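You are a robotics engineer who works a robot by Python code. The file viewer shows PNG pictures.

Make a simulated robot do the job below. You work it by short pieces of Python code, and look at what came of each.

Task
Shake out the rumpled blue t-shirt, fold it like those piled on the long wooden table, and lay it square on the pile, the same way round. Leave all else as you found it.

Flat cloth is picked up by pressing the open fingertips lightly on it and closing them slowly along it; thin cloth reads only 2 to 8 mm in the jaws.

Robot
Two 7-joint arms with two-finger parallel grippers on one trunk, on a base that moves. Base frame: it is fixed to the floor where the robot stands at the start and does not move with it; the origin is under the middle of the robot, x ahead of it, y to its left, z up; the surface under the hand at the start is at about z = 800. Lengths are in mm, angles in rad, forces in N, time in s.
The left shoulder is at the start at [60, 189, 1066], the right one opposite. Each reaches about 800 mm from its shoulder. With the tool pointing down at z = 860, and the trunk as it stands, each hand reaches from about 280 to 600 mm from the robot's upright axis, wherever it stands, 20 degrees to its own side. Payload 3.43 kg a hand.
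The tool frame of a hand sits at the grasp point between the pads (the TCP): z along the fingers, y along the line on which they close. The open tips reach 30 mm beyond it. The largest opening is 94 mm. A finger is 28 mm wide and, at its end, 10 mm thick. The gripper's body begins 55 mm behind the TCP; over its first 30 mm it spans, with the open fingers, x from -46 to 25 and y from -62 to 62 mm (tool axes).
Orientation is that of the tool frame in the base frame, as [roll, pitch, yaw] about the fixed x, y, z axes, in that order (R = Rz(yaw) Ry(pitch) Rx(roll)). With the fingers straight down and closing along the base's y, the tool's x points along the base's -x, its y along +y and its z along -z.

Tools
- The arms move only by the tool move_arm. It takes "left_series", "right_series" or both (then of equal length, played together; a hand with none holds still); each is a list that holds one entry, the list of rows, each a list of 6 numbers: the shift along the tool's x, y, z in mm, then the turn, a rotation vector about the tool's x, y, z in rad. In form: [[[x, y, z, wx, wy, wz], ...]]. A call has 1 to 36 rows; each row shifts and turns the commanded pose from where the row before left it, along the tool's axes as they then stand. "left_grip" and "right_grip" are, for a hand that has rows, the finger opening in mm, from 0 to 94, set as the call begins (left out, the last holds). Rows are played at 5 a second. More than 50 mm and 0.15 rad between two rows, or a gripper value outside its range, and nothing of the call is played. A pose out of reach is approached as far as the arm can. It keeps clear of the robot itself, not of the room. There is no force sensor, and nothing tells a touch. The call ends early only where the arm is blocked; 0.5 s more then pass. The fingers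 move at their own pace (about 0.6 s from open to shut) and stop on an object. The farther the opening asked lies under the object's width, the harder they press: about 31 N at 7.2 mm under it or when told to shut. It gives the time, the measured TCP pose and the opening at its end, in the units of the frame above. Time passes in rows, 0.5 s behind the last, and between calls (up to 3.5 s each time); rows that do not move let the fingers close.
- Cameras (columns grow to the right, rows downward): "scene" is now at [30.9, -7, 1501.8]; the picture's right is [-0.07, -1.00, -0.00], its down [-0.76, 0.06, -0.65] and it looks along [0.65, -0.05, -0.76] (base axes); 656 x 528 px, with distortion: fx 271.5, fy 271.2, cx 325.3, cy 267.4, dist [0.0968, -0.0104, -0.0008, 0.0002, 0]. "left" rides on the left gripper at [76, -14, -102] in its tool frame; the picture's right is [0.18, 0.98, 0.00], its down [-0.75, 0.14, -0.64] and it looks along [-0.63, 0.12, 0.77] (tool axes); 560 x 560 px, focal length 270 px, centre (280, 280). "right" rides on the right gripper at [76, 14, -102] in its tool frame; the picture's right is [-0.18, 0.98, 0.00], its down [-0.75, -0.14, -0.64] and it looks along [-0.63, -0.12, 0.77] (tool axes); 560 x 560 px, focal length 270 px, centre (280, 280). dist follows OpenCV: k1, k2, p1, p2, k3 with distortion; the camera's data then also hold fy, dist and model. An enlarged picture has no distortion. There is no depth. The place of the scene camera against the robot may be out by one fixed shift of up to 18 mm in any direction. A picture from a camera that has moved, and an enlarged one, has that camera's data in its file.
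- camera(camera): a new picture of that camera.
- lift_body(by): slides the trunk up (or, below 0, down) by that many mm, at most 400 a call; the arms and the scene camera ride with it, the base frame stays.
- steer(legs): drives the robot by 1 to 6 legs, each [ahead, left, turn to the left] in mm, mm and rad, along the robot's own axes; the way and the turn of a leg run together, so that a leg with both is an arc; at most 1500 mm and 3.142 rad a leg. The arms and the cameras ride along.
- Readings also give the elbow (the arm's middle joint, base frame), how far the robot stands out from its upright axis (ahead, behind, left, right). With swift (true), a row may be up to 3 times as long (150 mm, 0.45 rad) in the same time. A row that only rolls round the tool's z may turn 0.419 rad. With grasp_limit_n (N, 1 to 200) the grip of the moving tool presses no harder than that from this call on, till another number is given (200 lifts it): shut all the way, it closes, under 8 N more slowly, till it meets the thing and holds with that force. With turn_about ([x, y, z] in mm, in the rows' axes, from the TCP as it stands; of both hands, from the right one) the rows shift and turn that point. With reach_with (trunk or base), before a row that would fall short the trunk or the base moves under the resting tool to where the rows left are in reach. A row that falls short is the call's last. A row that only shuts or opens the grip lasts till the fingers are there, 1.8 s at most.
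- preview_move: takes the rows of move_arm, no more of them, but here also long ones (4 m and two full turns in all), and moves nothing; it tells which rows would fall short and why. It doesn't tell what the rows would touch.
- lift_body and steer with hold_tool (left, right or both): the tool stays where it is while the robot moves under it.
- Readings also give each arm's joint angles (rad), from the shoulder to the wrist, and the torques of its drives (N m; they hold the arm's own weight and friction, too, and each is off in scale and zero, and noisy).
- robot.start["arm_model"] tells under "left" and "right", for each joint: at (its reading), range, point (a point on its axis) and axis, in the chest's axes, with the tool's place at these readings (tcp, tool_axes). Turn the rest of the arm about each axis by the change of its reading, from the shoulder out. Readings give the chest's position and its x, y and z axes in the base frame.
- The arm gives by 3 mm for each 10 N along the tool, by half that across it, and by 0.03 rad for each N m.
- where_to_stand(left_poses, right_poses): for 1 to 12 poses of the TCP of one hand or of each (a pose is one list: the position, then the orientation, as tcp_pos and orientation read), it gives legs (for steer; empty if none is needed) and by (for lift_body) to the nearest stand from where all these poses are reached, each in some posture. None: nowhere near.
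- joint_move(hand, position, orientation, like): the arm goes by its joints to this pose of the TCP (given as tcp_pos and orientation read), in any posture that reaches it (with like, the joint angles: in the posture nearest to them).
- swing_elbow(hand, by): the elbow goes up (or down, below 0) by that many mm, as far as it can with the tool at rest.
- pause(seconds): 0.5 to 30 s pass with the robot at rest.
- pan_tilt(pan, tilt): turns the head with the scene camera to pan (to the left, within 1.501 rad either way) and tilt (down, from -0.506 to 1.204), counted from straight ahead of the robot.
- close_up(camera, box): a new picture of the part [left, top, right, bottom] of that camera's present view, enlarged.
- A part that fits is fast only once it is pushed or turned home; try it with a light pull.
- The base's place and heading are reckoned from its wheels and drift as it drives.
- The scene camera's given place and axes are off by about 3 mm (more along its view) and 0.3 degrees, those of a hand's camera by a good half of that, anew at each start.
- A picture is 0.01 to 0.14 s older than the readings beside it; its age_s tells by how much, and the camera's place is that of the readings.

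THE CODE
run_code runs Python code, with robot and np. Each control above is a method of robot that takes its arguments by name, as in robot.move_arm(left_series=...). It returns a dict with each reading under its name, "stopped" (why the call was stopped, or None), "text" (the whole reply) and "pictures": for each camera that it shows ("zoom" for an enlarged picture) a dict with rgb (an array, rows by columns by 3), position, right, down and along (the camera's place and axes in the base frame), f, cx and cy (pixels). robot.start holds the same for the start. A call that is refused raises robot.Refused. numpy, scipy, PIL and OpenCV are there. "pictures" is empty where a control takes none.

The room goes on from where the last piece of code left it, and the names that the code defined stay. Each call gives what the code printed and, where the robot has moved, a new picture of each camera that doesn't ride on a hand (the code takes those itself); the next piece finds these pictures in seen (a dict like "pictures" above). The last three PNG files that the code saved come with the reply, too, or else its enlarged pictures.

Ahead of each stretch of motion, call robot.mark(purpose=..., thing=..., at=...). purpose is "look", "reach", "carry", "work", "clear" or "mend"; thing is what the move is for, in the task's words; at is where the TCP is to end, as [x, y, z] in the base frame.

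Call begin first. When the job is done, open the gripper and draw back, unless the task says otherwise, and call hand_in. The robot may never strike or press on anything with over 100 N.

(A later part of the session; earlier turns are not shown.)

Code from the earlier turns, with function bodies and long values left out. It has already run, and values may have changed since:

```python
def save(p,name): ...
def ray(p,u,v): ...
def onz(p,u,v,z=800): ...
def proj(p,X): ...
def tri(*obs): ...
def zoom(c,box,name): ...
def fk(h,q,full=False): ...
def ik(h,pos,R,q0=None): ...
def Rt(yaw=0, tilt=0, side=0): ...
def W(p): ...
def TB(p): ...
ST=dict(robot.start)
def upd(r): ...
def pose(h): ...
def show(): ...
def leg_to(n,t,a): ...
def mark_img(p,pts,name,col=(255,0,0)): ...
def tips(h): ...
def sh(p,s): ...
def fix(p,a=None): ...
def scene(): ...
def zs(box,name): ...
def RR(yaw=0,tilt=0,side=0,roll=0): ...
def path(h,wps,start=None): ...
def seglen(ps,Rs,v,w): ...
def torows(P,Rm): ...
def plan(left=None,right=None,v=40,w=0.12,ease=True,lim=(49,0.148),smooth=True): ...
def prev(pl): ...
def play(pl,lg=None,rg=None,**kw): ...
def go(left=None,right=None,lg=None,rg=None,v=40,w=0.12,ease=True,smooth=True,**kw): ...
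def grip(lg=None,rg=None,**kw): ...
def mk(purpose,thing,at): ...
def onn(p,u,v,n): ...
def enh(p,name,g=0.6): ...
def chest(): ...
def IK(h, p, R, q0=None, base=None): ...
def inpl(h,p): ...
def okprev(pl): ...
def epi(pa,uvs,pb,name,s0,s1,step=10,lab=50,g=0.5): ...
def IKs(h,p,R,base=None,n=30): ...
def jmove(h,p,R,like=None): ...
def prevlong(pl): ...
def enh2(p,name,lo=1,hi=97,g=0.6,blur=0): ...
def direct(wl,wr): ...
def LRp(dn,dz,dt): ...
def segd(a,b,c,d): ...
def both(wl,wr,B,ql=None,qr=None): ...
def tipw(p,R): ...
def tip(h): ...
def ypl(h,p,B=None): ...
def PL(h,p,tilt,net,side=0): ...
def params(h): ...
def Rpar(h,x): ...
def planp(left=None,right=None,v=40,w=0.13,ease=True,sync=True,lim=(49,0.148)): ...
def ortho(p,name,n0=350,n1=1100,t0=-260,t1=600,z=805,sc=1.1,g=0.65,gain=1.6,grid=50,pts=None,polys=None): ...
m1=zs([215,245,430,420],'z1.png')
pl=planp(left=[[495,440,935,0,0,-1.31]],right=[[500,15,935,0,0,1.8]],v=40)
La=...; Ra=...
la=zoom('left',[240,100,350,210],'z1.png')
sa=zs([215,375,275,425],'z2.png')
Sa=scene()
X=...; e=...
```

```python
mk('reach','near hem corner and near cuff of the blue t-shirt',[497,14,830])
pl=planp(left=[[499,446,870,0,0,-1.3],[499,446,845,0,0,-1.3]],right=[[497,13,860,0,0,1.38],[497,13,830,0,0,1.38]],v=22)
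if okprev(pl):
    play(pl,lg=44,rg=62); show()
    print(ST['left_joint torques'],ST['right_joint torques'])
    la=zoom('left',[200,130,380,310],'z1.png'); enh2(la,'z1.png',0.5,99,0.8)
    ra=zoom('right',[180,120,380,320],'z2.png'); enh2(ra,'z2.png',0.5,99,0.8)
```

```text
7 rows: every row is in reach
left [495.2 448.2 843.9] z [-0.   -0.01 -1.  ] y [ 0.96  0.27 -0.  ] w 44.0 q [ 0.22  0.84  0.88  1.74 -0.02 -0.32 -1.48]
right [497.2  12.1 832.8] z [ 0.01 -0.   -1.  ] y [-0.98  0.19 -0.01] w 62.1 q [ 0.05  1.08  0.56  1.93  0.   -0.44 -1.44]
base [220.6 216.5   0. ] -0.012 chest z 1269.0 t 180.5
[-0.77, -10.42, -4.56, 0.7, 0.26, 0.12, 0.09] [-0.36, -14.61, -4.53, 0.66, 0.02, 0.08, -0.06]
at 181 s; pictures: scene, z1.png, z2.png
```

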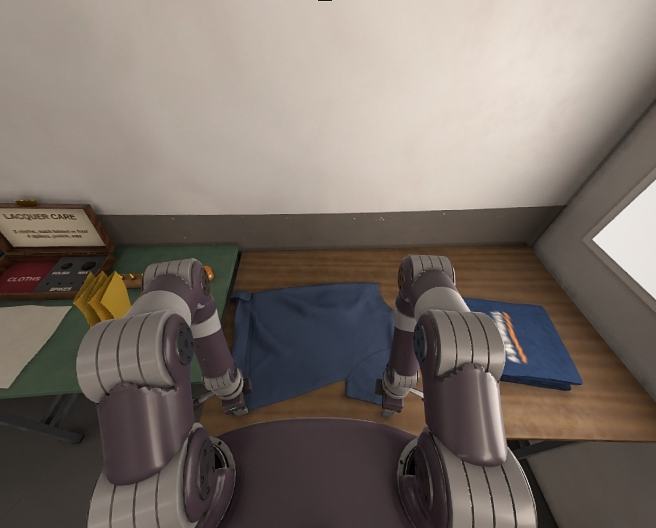

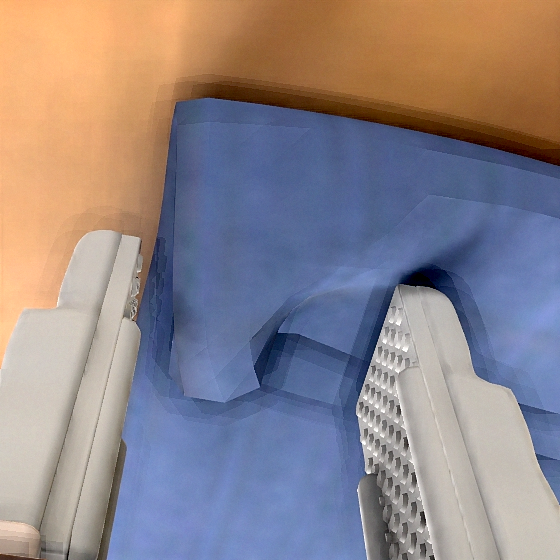

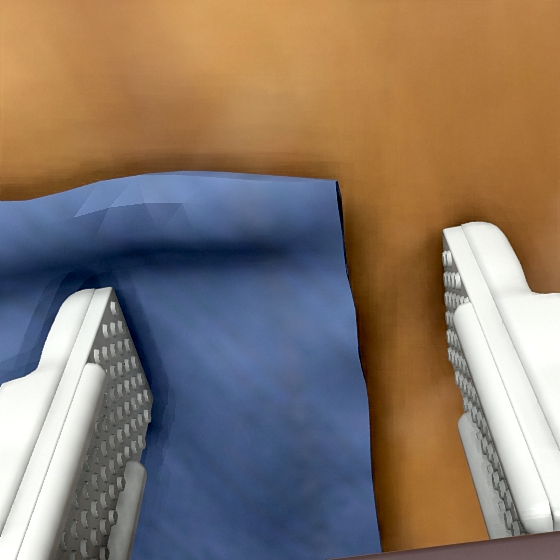

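```python
grip(lg=0,rg=0,grasp_limit_n=28); show()
la=zoom('left',[200,130,380,310],'z1.png'); enh2(la,'z1.png',0.5,99,0.8)
ra=zoom('right',[180,120,380,320],'z2.png'); enh2(ra,'z2.png',0.5,99,0.8)
```

```text
left [495.  448.  843.7] z [-0.   -0.01 -1.  ] y [ 0.96  0.27 -0.01] w 2.7 q [ 0.22  0.84  0.88  1.74 -0.02 -0.32 -1.48]
right [498.5  13.4 831.1] z [ 0.01 -0.   -1.  ] y [-0.98  0.2  -0.01] w 3.8 q [ 0.05  1.08  0.56  1.93  0.01 -0.44 -1.44]
base [220.7 216.5   0. ] -0.012 chest z 1268.8 t 181.3
at 181 s; pictures: scene, z1.png, z2.png
```

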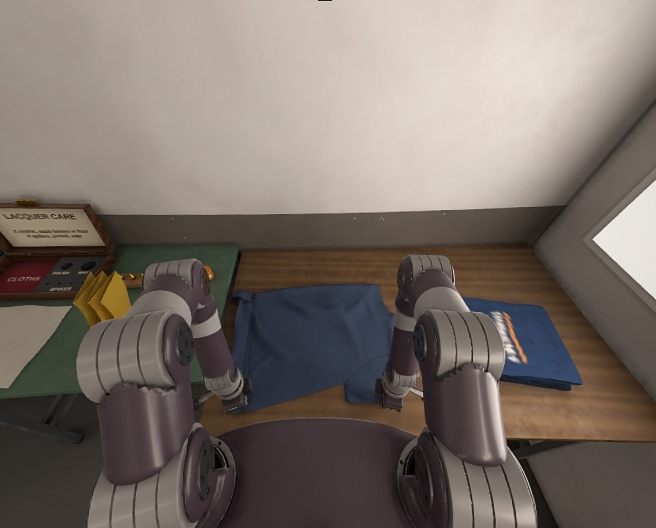

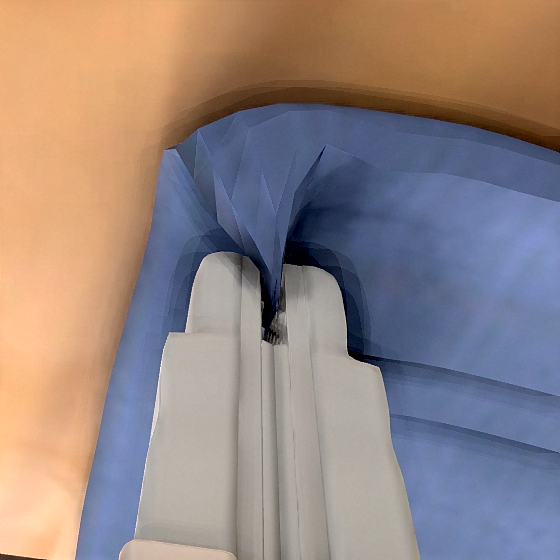

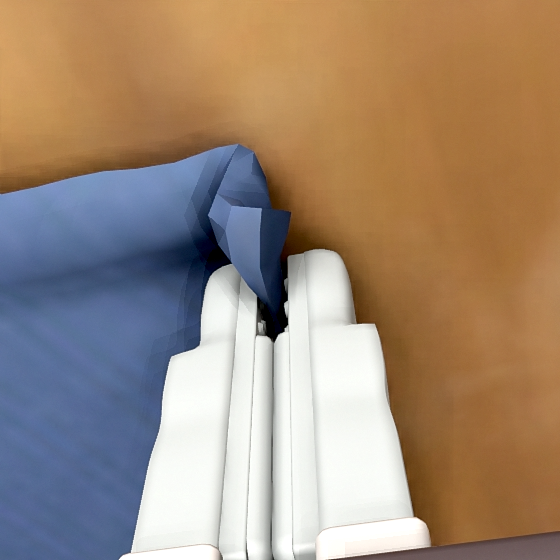

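```python
mk('work','shake out the blue t-shirt by its near side',[520,495,940])
pl=planp(left=[[497,460,880,0,0,-1.3],[515,495,940,0.05,0,-1.4]],right=[[500,12,875,0,0,1.38],[520,10,960,0.05,0,1.3]],v=25)
if okprev(pl):
    play(pl,lg=0,rg=0,grasp_limit_n=200); show()
    la=zoom('left',[150,80,410,340],'z1.png'); enh2(la,'z1.png',0.5,99,0.8)
    ra=zoom('right',[150,80,410,340],'z2.png'); enh2(ra,'z2.png',0.5,99,0.8)
    m1=zs([205,270,435,430],'z3.png'); enh(m1,'z3.png',0.6)
```

```text
7 rows: every row is in reach
left [517.3 494.1 938.5] z [ 0.05  0.03 -1.  ] y [0.98 0.17 0.05] w 2.7 q [ 0.38  0.51  0.78  1.99  0.03 -0.19 -1.8 ]
right [522.3  10.2 961.2] z [ 0.04 -0.   -1.  ] y [-0.96  0.26 -0.04] w 3.8 q [ 0.06  0.64  0.46  2.25 -0.02 -0.24 -1.37]
base [220.6 216.5   0. ] -0.012 chest z 1268.8 t 183.3
at 184 s; pictures: scene, z1.png, z2.png, z3.png
```

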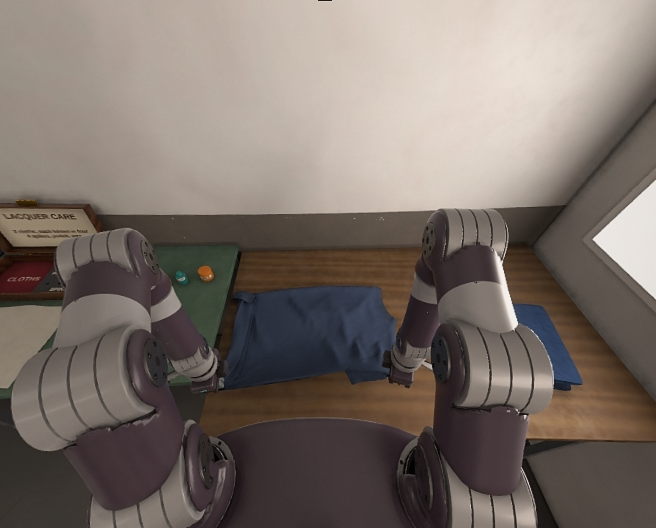

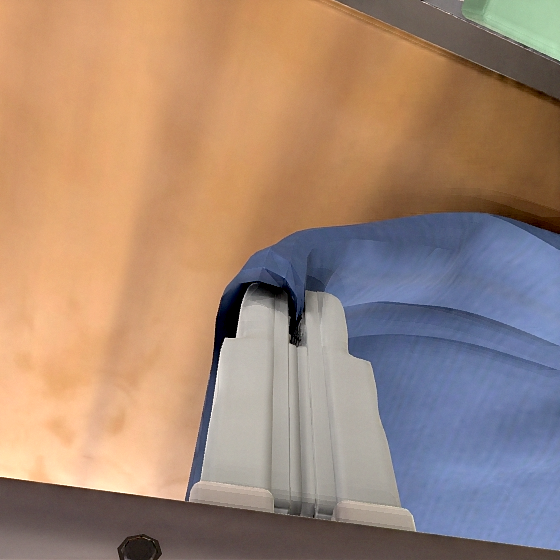

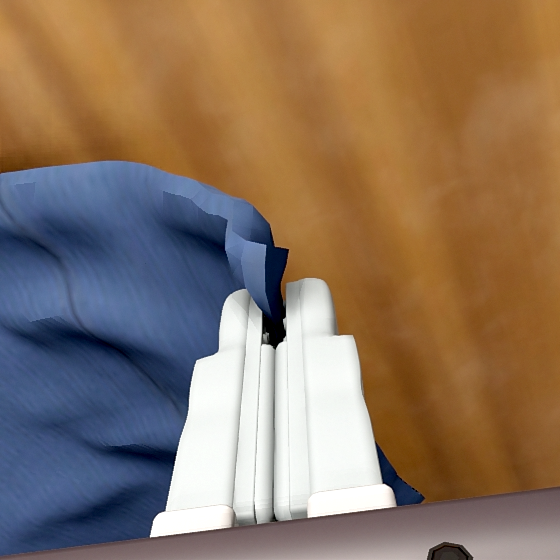

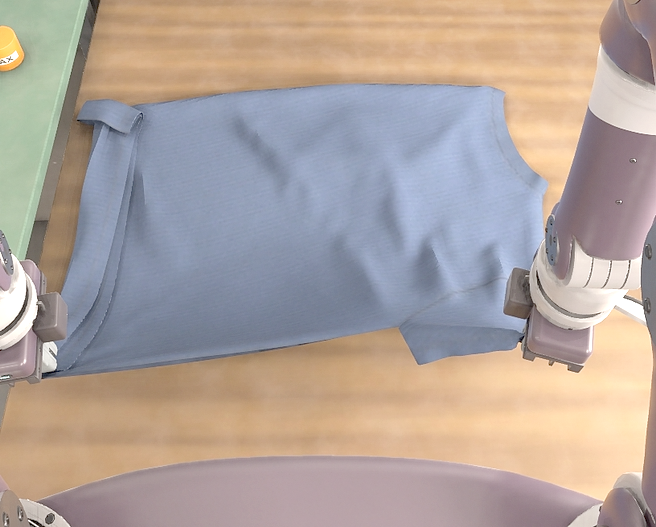

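```python
def TP(h,tp,tilt,net,side=0):
    # parameters for a fingertip place tp
    x=np.r_[tp,tilt,side,net].astype(float)
    for i in range(3): x[:3]=np.array(tp)-27*TB(Rpar(h,x)[:,2])
    return x.tolist()
Lw=[TP('left',[570,492,1050],0.2,-0.3),TP('left',[680,490,1220],0.6,0.9),TP('left',[780,490,1375],0.9,1.57)]
Rw=[TP('right',[570,8,1130],0.2,1.35),TP('right',[680,8,1325],0.65,1.45),TP('right',[780,8,1483],1.05,1.57)]
pl=planp(left=Lw,right=Rw,v=42,w=0.14)
if okprev(pl):
    mk('work','shake out the blue t-shirt by its near side',[760,490,1500])
    play(pl); 
    upd(robot.lift_body(by=120)); show(); print(tip('left'),tip('right'))
```

```text
24 rows: every row is in reach
left [ 757.9  483.5 1513.9] z [ 0.77  0.13 -0.63] y [-0.64  0.06 -0.77] w 2.7 q [ 0.18 -0.01  0.13  1.8  -0.    0.33  1.41]
right [ 753.1    8.7 1613.4] z [ 0.87 -0.03 -0.5 ] y [-0.5  -0.02 -0.87] w 3.9 q [ 0.03  0.02 -0.12  1.77  0.02  0.42 -1.63]
base [220.6 216.5   0. ] -0.012 chest z 1388.5 t 191.6
[ 777.123  486.784 1498.272] [ 774.808    8.071 1600.957]
at 192 s; pictures: scene
```

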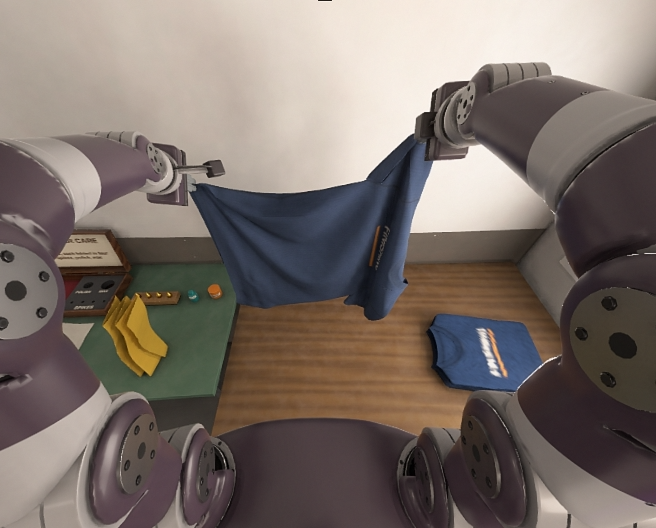

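```python
m1=zs([175,115,445,335],'z1.png'); enh(m1,'z1.png',0.55)
La=robot.camera(camera='left')['pictures']['left']; enh(La,'l.png',0.6)
Ra=robot.camera(camera='right')['pictures']['right']; enh(Ra,'r.png',0.6)
```

```text
at 194 s; pictures: z1.png, l.png, r.png
```

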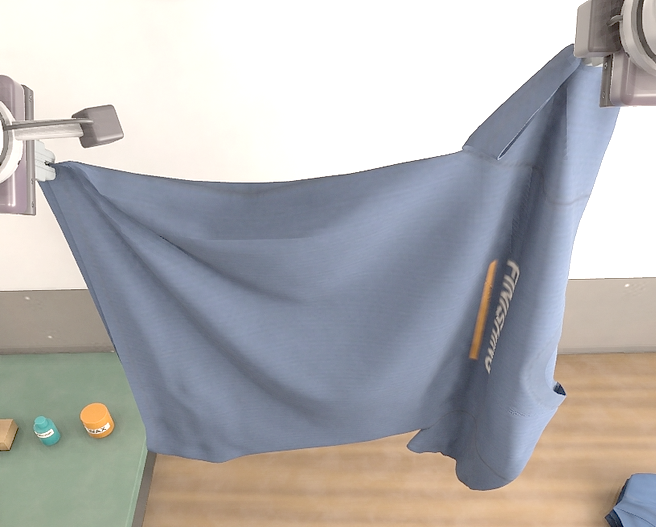

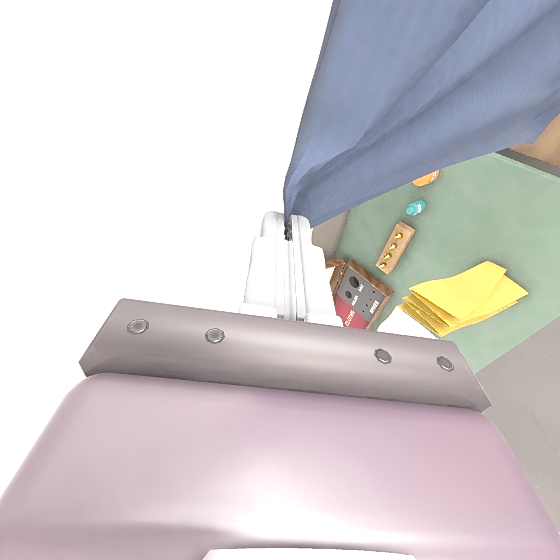

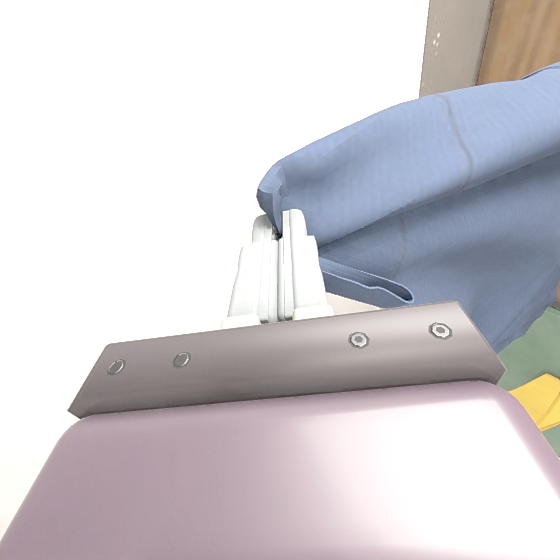

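```python
for uv in[(565,390),(490,490),(410,447),(148,452),(463,150),(220,460)]: print(uv,onn(m1,*uv,778).round())
seq=[(900,1495,1.15),(975,1485,1.25),(930,1425,1.1),(800,1310,0.75),(650,1160,0.35),(540,1050,0.1)]
Lw=[TP('left',[n,495,z_],tl_,1.57) for n,z_,tl_ in seq]; Rw=[TP('right',[n,2,z_+108],tl_+0.1,1.57) for n,z_,tl_ in seq]
pl=planp(left=Lw,right=Rw,v=35,w=0.14); okprev(pl)
```

```text
(565, 390) [ 778.  -62. 1172.]
(490, 490) [778.  -2. 927.]
(410, 447) [ 778.  129. 1047.]
(148, 452) [ 778.  498. 1042.]
(463, 150) [ 778.  106. 1513.]
(220, 460) [ 778.  401. 1019.]
24 rows: every row is in reach
at 194 s; pictures: scene
```

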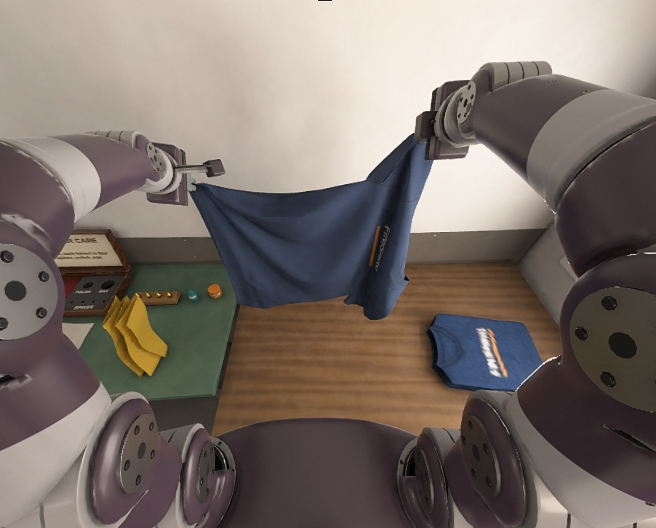

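```python
seq=[(890,1470,1.1),(980,1410,1.15),(975,1365,1.1),(900,1305,0.9),(780,1200,0.6),(650,1075,0.3),(545,970,0.1)]
Lw=[TP('left',[n,495,z_],tl_,1.57) for n,z_,tl_ in seq]; Rw=[TP('right',[n,2,z_+108],tl_+0.1,1.57) for n,z_,tl_ in seq]
pl=planp(left=Lw,right=Rw,v=32,w=0.14)
if okprev(pl):
    mk('carry','lay the blue t-shirt face down on the table',Lw[-1][:3])
    play(pl); show()
    m1=zs([205,265,445,430],'z1.png'); enh(m1,'z1.png',0.6); O=ortho(m1,'o.png')
```

```text
27 rows: every row is in reach
left [543.6 497.  997.2] z [ 0.1   0.03 -0.99] y [-0.99  0.   -0.1 ] w 2.7 q [0.36 0.23 1.6  1.18 0.22 0.03 1.  ]
right [ 540.4    0.5 1106.1] z [ 0.2  -0.02 -0.98] y [-0.98  0.01 -0.2 ] w 3.8 q [ 0.09  0.28  0.82  2.11  0.02 -0.27 -1.68]
base [220.6 216.5   0. ] -0.012 chest z 1384.1 t 200.3
at 200 s; pictures: scene, z1.png, o.png
```

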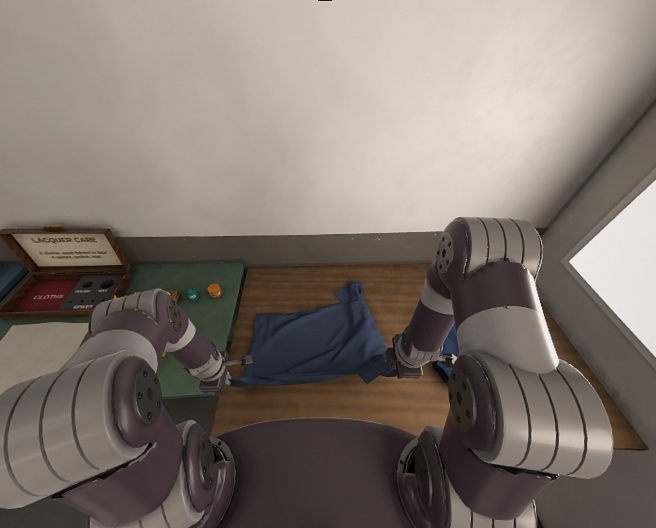

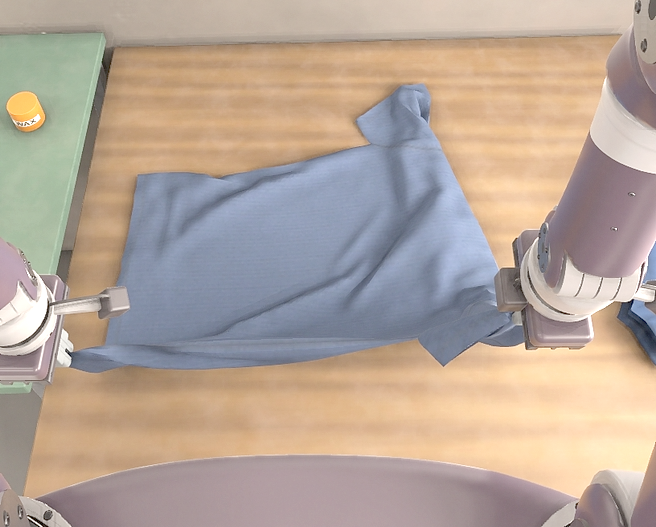

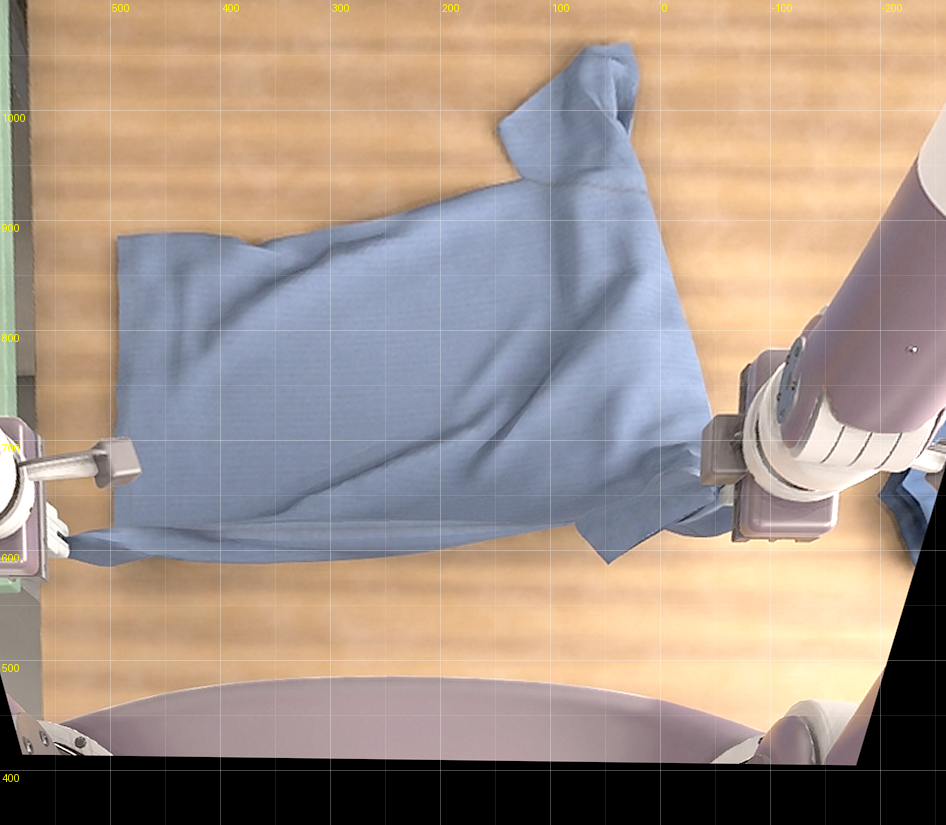

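```python
r=upd(robot.steer(legs=[leg_to(10,216,0)],hold_tool='both')); show()
if 'out of reach' in r['text']: print(r['text'])
Lw=[TP('left',[440,495,875],0.0,1.57),TP('left',[355,497,830],-0.1,1.57)]
Rw=[TP('right',[390,-5,925],0.0,1.45),TP('right',[262,-15,835],-0.2,1.25)]
pl=planp(left=Lw,right=Rw,v=30,w=0.14); okprev(pl)
```

```text
left [547.4 495.4 997.3] z [ 0.1   0.03 -0.99] y [-0.99  0.   -0.1 ] w 2.7 q [ 0.26  0.89  0.59  1.58  0.22 -0.02  1.11]
right [ 542.8   -1.8 1106.5] z [ 0.2  -0.03 -0.98] y [-0.98  0.   -0.21] w 3.8 q [ 0.06  0.48  0.63  1.86  0.25 -0.04 -1.9 ]
base [131.2 220.3   0. ] -0.014 chest z 1387.6 t 203.1
14 rows: every row is in reach
at 203 s; pictures: scene
```

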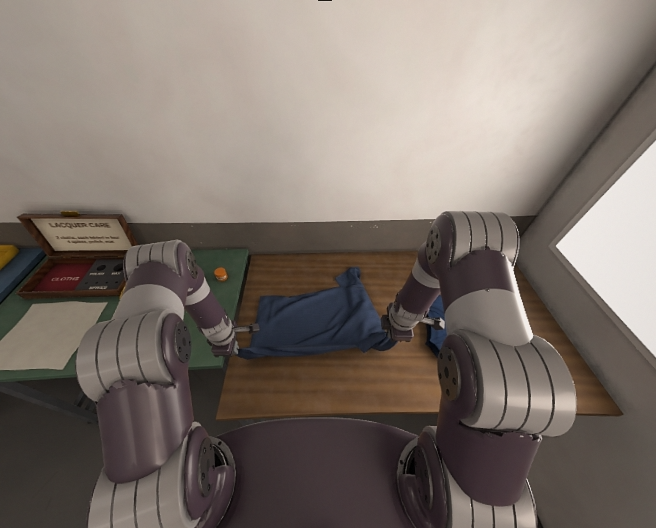

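```python
Lw=[TP('left',[470,495,890],0.0,1.57),TP('left',[405,497,828],-0.1,1.57)]
Rw=[TP('right',[410,-5,940],0.0,1.45),TP('right',[298,-12,835],-0.2,1.25)]
pl=planp(left=Lw,right=Rw,v=30,w=0.14)
if okprev(pl):
    mk('work','flatten the blue t-shirt',[238,-12,860])
    play(pl)
    upd(robot.steer(legs=[[-60,0,0]])); show()
    m1=zs([205,255,445,420],'z1.png'); enh(m1,'z1.png',0.6); O=ortho(m1,'o.png')
    Ra=robot.camera(camera='right')['pictures']['right']; enh(Ra,'r.png',0.7)
```

```text
13 rows: every row is in reach
left [344.1 496.8 854.7] z [-0.09 -0.04 -1.  ] y [-1.    0.01  0.09] w 2.7 q [ 0.42  1.22  0.86  1.26  0.   -0.1   1.16]
right [239.3 -12.7 861. ] z [-0.19  0.07 -0.98] y [-0.93  0.31  0.2 ] w 3.8 q [ 0.33  1.12  1.16  1.28 -0.01 -0.22 -1.58]
base [ 66.1 220.4   0. ] -0.009 chest z 1384.3 t 208.3
at 209 s; pictures: scene, z1.png, o.png, r.png
```

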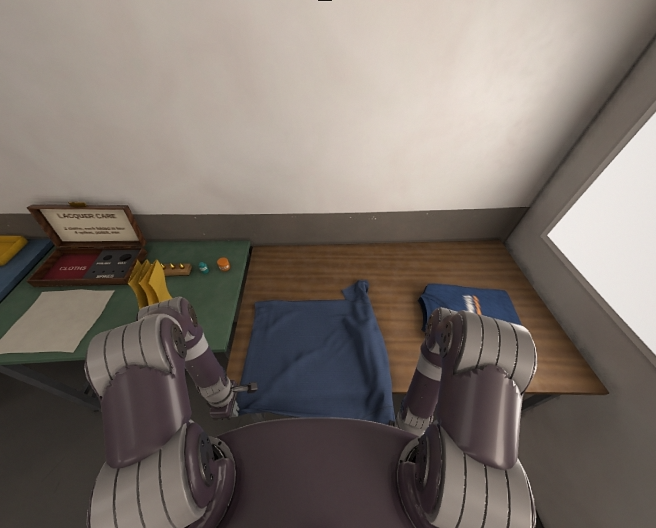

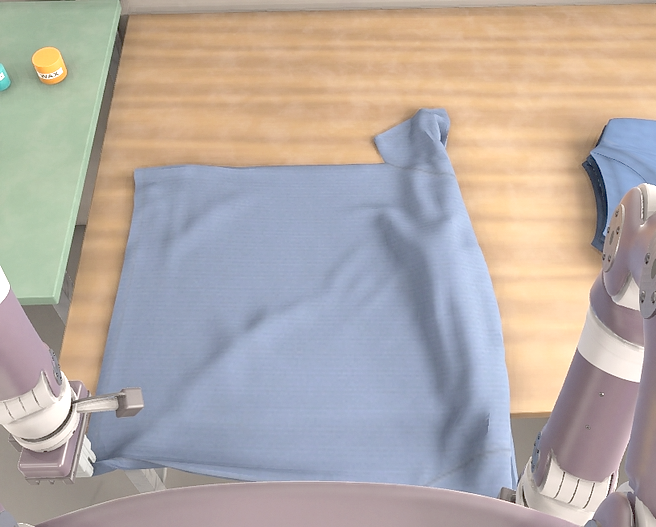

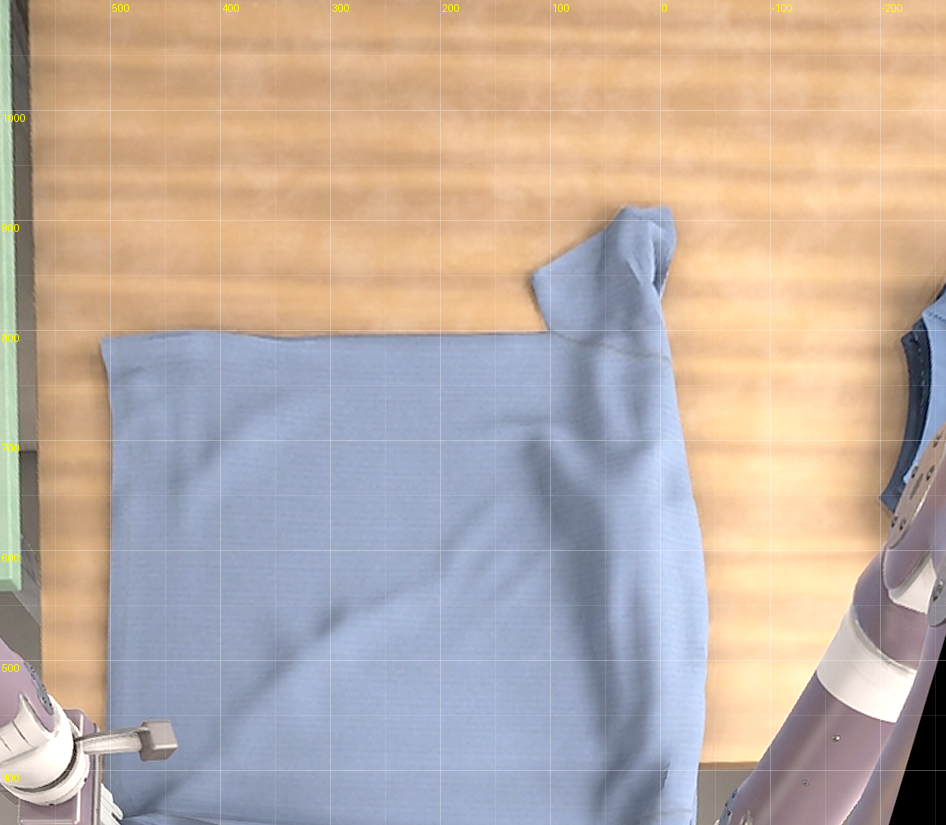

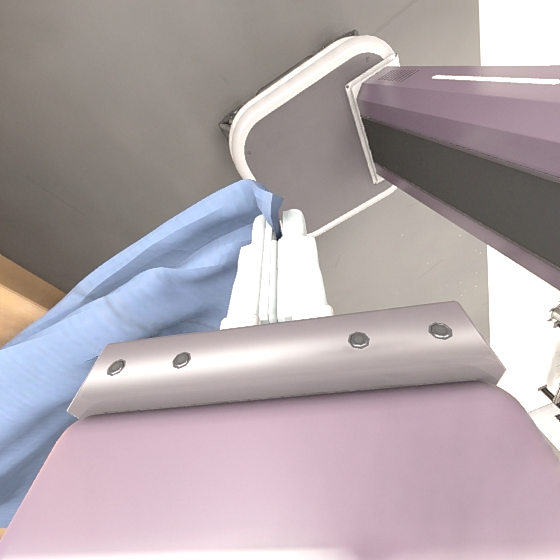

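```python
Lw=[TP('left',[372,495,872],-0.1,1.57),TP('left',[440,492,892],-0.1,1.57),TP('left',[500,490,860],-0.15,1.57),TP('left',[518,490,820],-0.2,1.57)]
Rw=[TP('right',[265,-10,915],-0.15,1.3),TP('right',[325,-5,980],-0.1,1.4),TP('right',[385,0,1005],0,1.5),TP('right',[425,0,1010],0,1.57)]
pl=planp(left=Lw,right=Rw,v=26,w=0.14)
if okprev(pl):
    mk('work','fold the near side of the blue t-shirt',Lw[-1][:3])
    play(pl); show()
    m1=zs([205,255,445,420],'z1.png'); enh(m1,'z1.png',0.6); O=ortho(m1,'o.png')
    La=robot.camera(camera='left')['pictures']['left']; enh(La,'l.png',0.7)
```

```text
13 rows: every row is in reach
left [525.6 492.  844. ] z [-0.2  -0.04 -0.98] y [-0.98  0.01  0.2 ] w 2.7 q [ 0.23  1.64  0.39  0.63 -0.    0.68  1.35]
right [ 428.2    0.6 1035. ] z [-0. -0. -1.] y [-1.  0.  0.] w 3.8 q [ 0.08  0.61  0.76  1.73 -0.02  0.04 -1.64]
base [ 66.3 220.5   0. ] -0.009 chest z 1381.6 t 211.6
at 212 s; pictures: scene, z1.png, o.png, l.png
```

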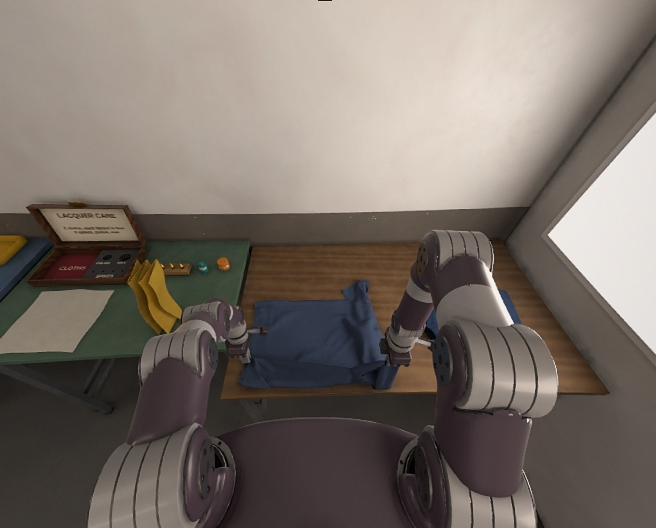

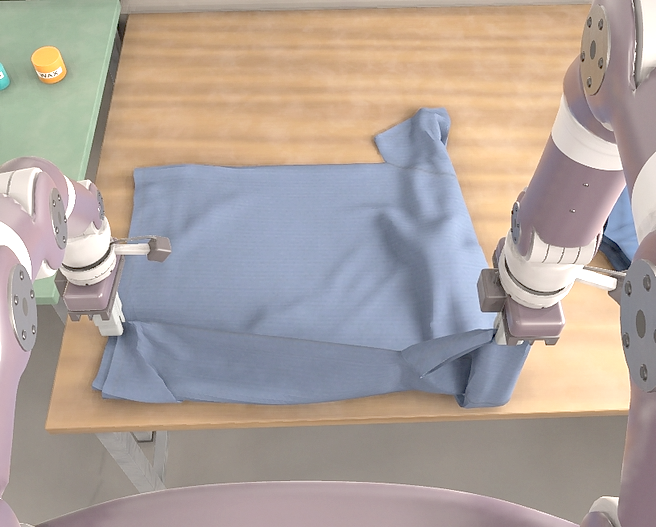

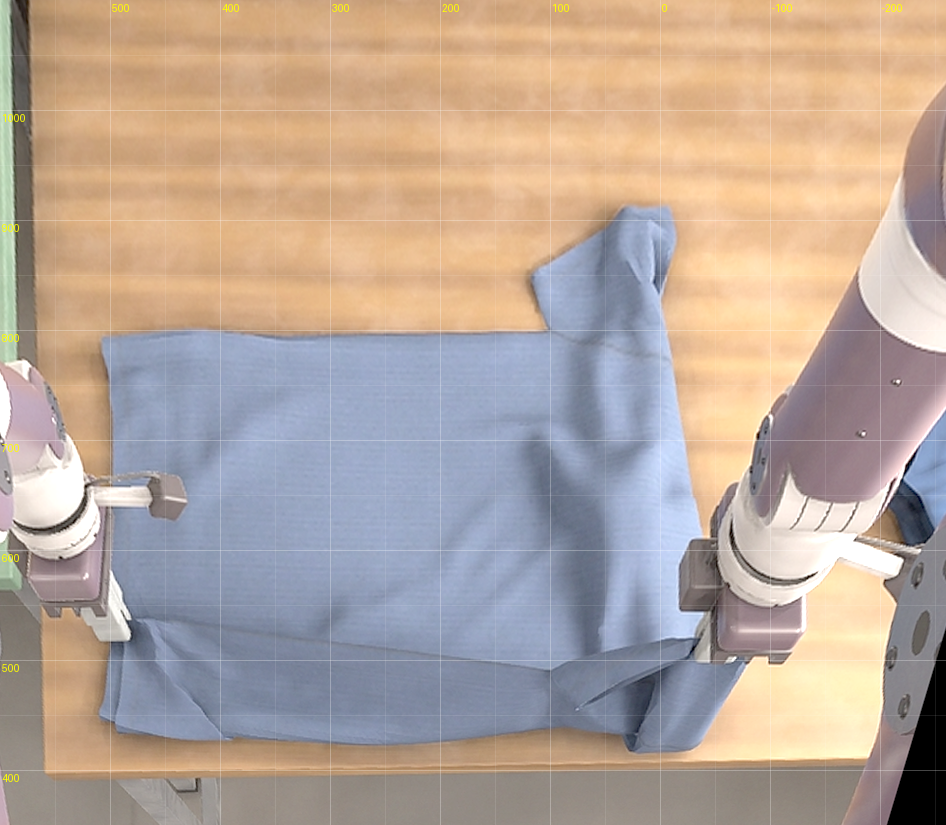

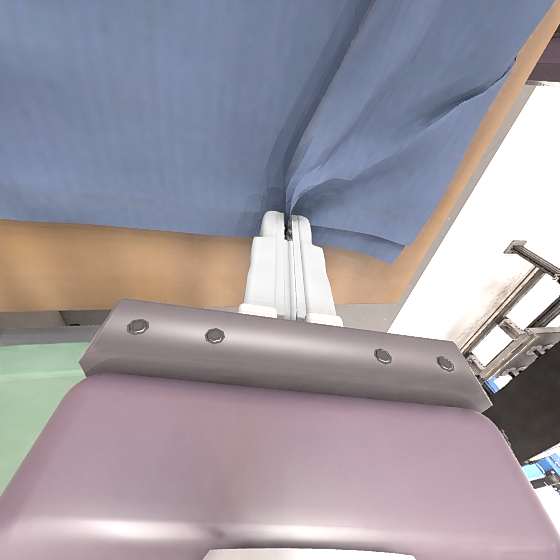

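```python
mk('clear','near hem corner of the blue t-shirt',[600,440,1000])
grip(lg=22)
pl=planp(left=[[528,492,900,-0.1,0,1.5],[570,400,1080,0.3,0,0.7]],right=[TP('right',[425,0,1010],0.15,1.57),TP('right',[425,0,1010],0.5,1.57)],v=42,w=0.14)
if okprev(pl):
    play(pl,lg=50); show()
    mk('mend','untuck the collar of the blue t-shirt',[680,-10,930])
    r=upd(robot.steer(legs=[leg_to(130,40,0)],hold_tool='right')); show()
    r=upd(robot.lift_body(by=-130,hold_tool='right')); show()
```

```text
11 rows: every row is in reach
left [ 572.1  399.5 1081.8] z [ 0.3  -0.   -0.95] y [-0.62  0.76 -0.19] w 49.4 q [-0.    0.56  0.8   1.41 -0.06  0.06  0.77]
right [ 412.2    1.7 1035.6] z [ 0.47 -0.04 -0.88] y [-0.88 -0.01 -0.47] w 3.8 q [ 0.08  0.45  1.17  1.8   0.   -0.77 -1.67]
base [ 66.3 220.5   0. ] -0.009 chest z 1384.0 t 215.4
left [ 610.3  281.3 1079.7] z [ 0.3   0.   -0.95] y [-0.62  0.76 -0.19] w 49.4 q [-0.    0.55  0.81  1.41 -0.08  0.06  0.8 ]
right [ 409.4    3.1 1036.1] z [ 0.47 -0.04 -0.88] y [-0.88 -0.02 -0.47] w 3.8 q [-0.64  0.45  1.17  1.83  0.47 -0.76 -1.37]
base [107.2  97.2   0. ] -0.01 chest z 1384.2 t 218.4
left [ 610.   283.5 1032.4] z [ 0.3   0.   -0.95] y [-0.62  0.76 -0.19] w 49.4 q [-0.    0.56  0.89  1.32 -0.08  0.06  0.8 ]
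right [ 411.     3.9 1037. ] z [ 0.47 -0.04 -0.88] y [-0.88 -0.02 -0.47] w 3.8 q [-0.63  0.3   1.15  1.94  0.51 -0.7  -1.42]
base [107.1  97.4   0. ] -0.01 chest z 1350.9 t 221.2
at 221 s; pictures: scene
```

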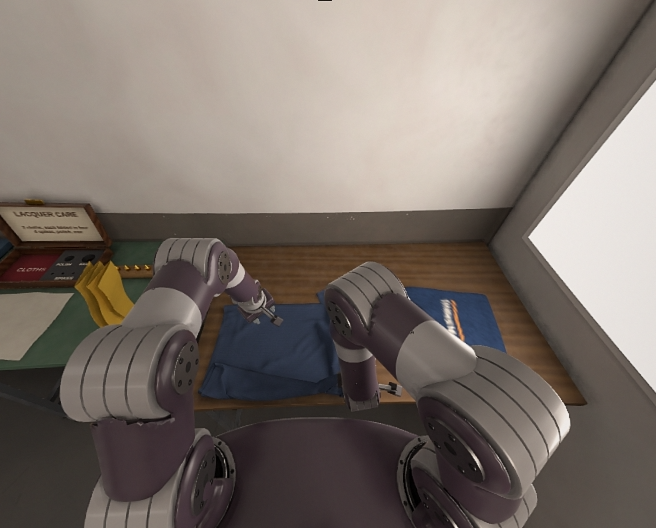

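```python
Rw=[TP('right',[500,3,990],0.25,1.65),TP('right',[580,8,920],0.15,1.8),TP('right',[622,12,830],0.1,1.95)]
pl=planp(right=Rw,v=28,w=0.13)
if okprev(pl):
    mk('work','fold the near sleeve of the blue t-shirt',Rw[-1][:3])
    play(pl); grip(rg=25)
    mk('mend','untuck the collar of the blue t-shirt',[690,-40,1030])
    pl=planp(right=[[625,8,905,0.1,0,1.9],[650,-60,1030,0.15,0,0.9],[640,-130,1050,0.15,0,0.1]],v=40,w=0.145)
    if okprev(pl):
        play(pl,rg=60); upd(robot.lift_body(by=-110)); show()
    m1=zs([185,255,445,430],'z1.png'); enh(m1,'z1.png',0.6); O=ortho(m1,'o.png')
    Ra=robot.camera(camera='right')['pictures']['right']; enh(Ra,'r.png',0.7)
```

```text
12 rows: every row is in reach
18 rows: every row is in reach
left [609.4 281.5 922.2] z [ 0.3   0.   -0.95] y [-0.62  0.76 -0.19] w 49.4 q [-0.    0.56  0.91  1.31 -0.08  0.06  0.8 ]
right [ 642.6 -132.2  941. ] z [ 0.14 -0.02 -0.99] y [-0.1   0.99 -0.03] w 59.5 q [ 0.08  0.74  0.65  1.18 -0.01  0.42 -0.19]
base [107.   97.4   0. ] -0.01 chest z 1243.3 t 230.4
at 230 s; pictures: scene, z1.png, o.png, r.png
```

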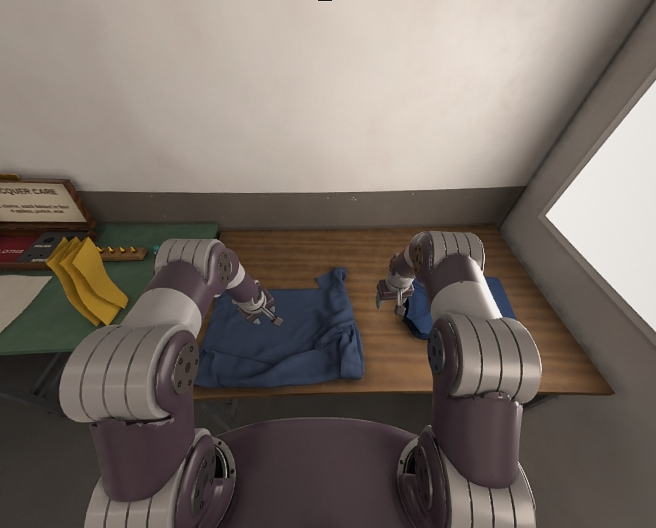

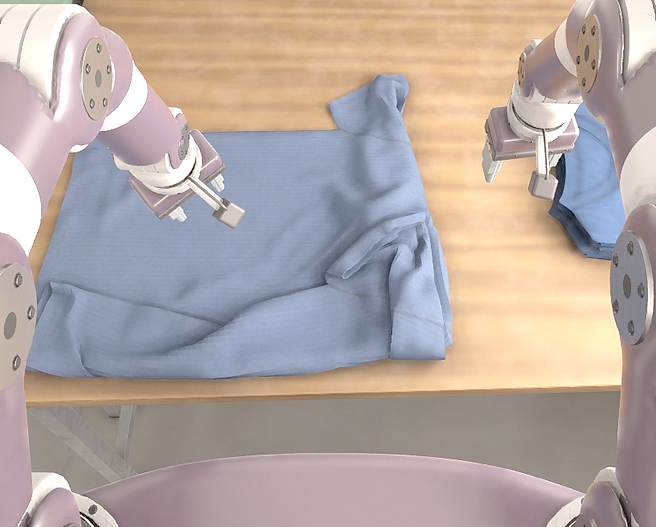

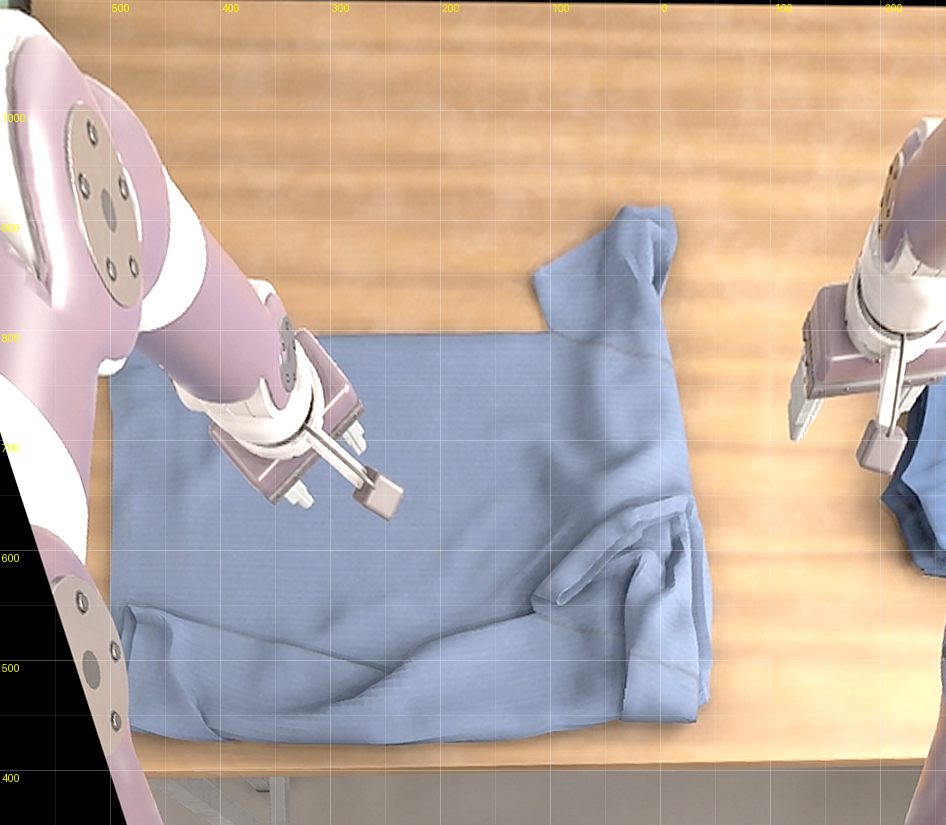

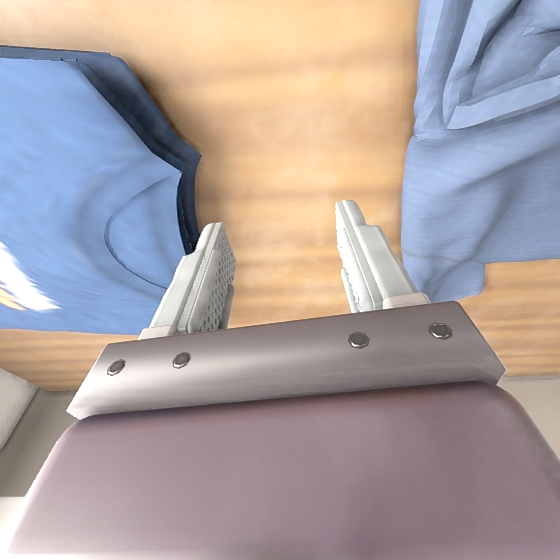

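```python
m2=zs([310,315,380,385],'z1.png'); enh2(m2,'z1.png',0.5,85,0.9)
m3=zs([305,262,375,332],'z2.png'); enh2(m3,'z2.png',0.5,75,0.9)
r2=zoom('right',[370,0,560,190],'z3.png'); enh2(r2,'z3.png',0.5,80,0.9)
```

```text
at 230 s; pictures: z1.png, z2.png, z3.png
```

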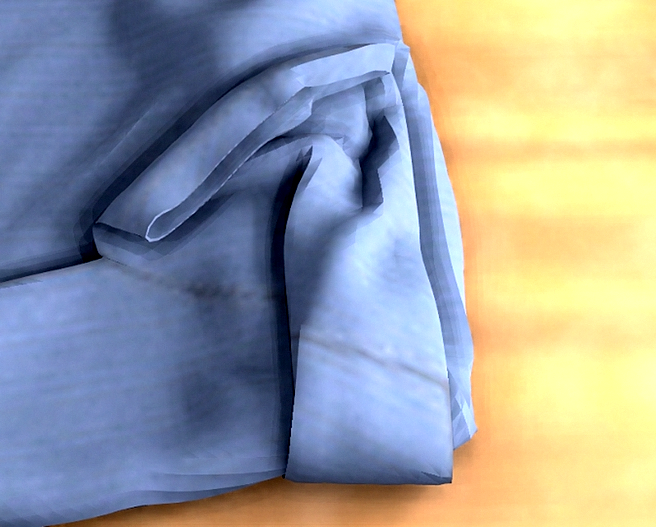

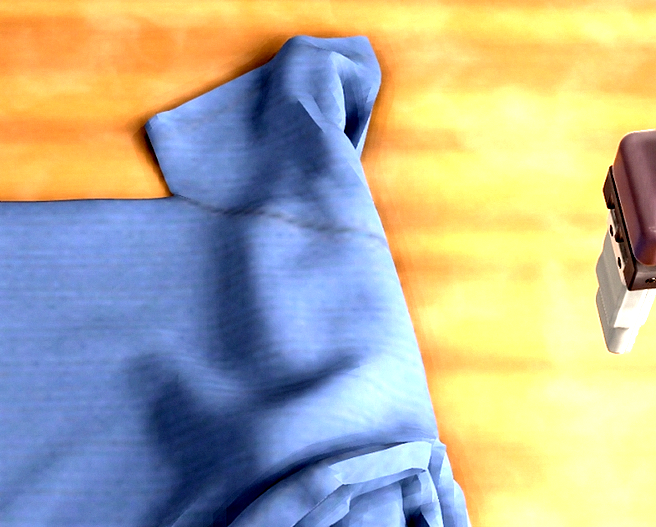

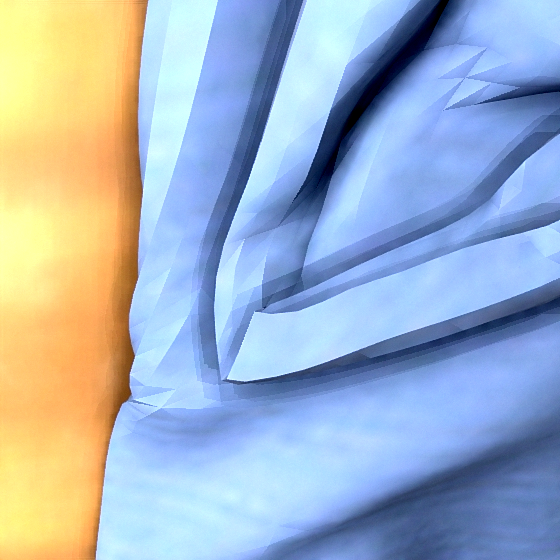

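```python
pl=planp(right=[TP('right',[682,-20,880],0.15,0.14),TP('right',[682,-7,835],0.15,0.14),TP('right',[682,-7,809],0.15,0.14)],v=30)
if okprev(pl):
    mk('mend','untuck the collar of the blue t-shirt',[682,-7,836])
    play(pl,rg=50); show()
    grip(rg=0,grasp_limit_n=28); print(ST['right_width'])
    pl=planp(right=[TP('right',[670,5,880],0.15,0.14),TP('right',[655,25,965],0.15,0.14)],v=28)
    play(pl,rg=0,grasp_limit_n=200); show()
    m1=zs([265,250,445,400],'z1.png'); enh(m1,'z1.png',0.6)
    Ra=robot.camera(camera='right')['pictures']['right']; enh(Ra,'r.png',0.7)
    La=robot.camera(camera='left')['pictures']['left']; enh(La,'l.png',0.7)
```

```text
8 rows: every row is in reach
left [609.2 282.  922. ] z [ 0.3   0.   -0.95] y [-0.62  0.76 -0.19] w 49.4 q [-0.    0.56  0.91  1.31 -0.08  0.06  0.8 ]
right [678.5  -4.8 836.6] z [ 0.15  0.03 -0.99] y [-0.14  0.99  0.  ] w 49.7 q [-0.18  1.22  0.49  0.82  0.    0.46  0.03]
base [107.   97.4   0. ] -0.01 chest z 1243.3 t 232.5
2.3
left [610.4 282.1 923.2] z [ 0.3   0.   -0.95] y [-0.62  0.76 -0.19] w 49.4 q [-0.    0.56  0.91  1.31 -0.08  0.06  0.79]
right [649.8  20.9 992. ] z [ 0.15  0.04 -0.99] y [-0.15  0.99  0.02] w 2.3 q [-0.24  0.68  0.58  1.19  0.    0.54  0.08]
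base [107.   97.4   0. ] -0.01 chest z 1243.0 t 235.3
at 236 s; pictures: scene, z1.png, r.png, l.png
```

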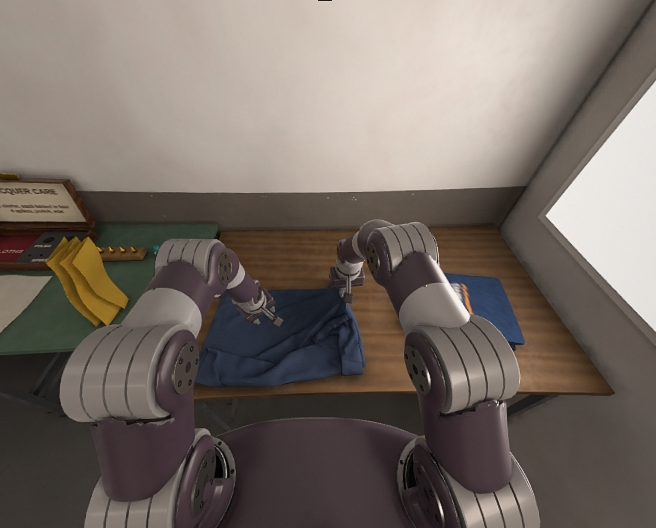

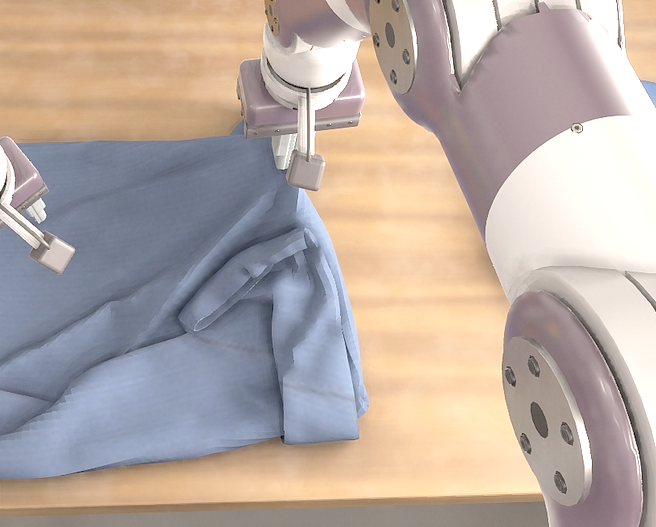

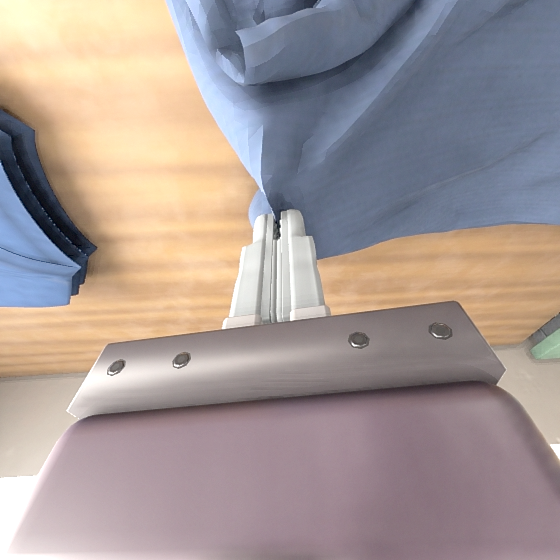

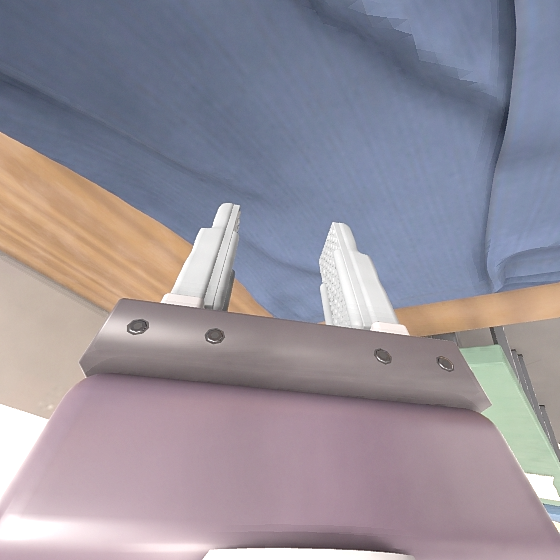

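```python
pl=planp(left=[[640,380,950,0.3,0,0.9],[660,450,960,0.3,0,1.0]],right=[TP('right',[645,70,975],0.15,0.14),TP('right',[645,140,935],0.15,0.14)],v=28)
if okprev(pl):
    play(pl); show()
    m1=zs([255,250,435,400],'z1.png'); enh(m1,'z1.png',0.6)
    Ra=robot.camera(camera='right')['pictures']['right']; enh(Ra,'r.png',0.7)
```

```text
8 rows: every row is in reach
left [659.6 449.6 959. ] z [ 0.28  0.09 -0.96] y [-0.81  0.55 -0.18] w 49.4 q [ 0.33  0.71  0.7   1.12 -0.    0.32  0.68]
right [641.9 135.4 960.2] z [ 0.14  0.06 -0.99] y [-0.14  0.99  0.05] w 2.3 q [-0.46  0.88  0.5   1.02  0.    0.59  0.31]
base [107.1  97.4   0. ] -0.01 chest z 1243.4 t 238.6
at 239 s; pictures: scene, z1.png, r.png
```

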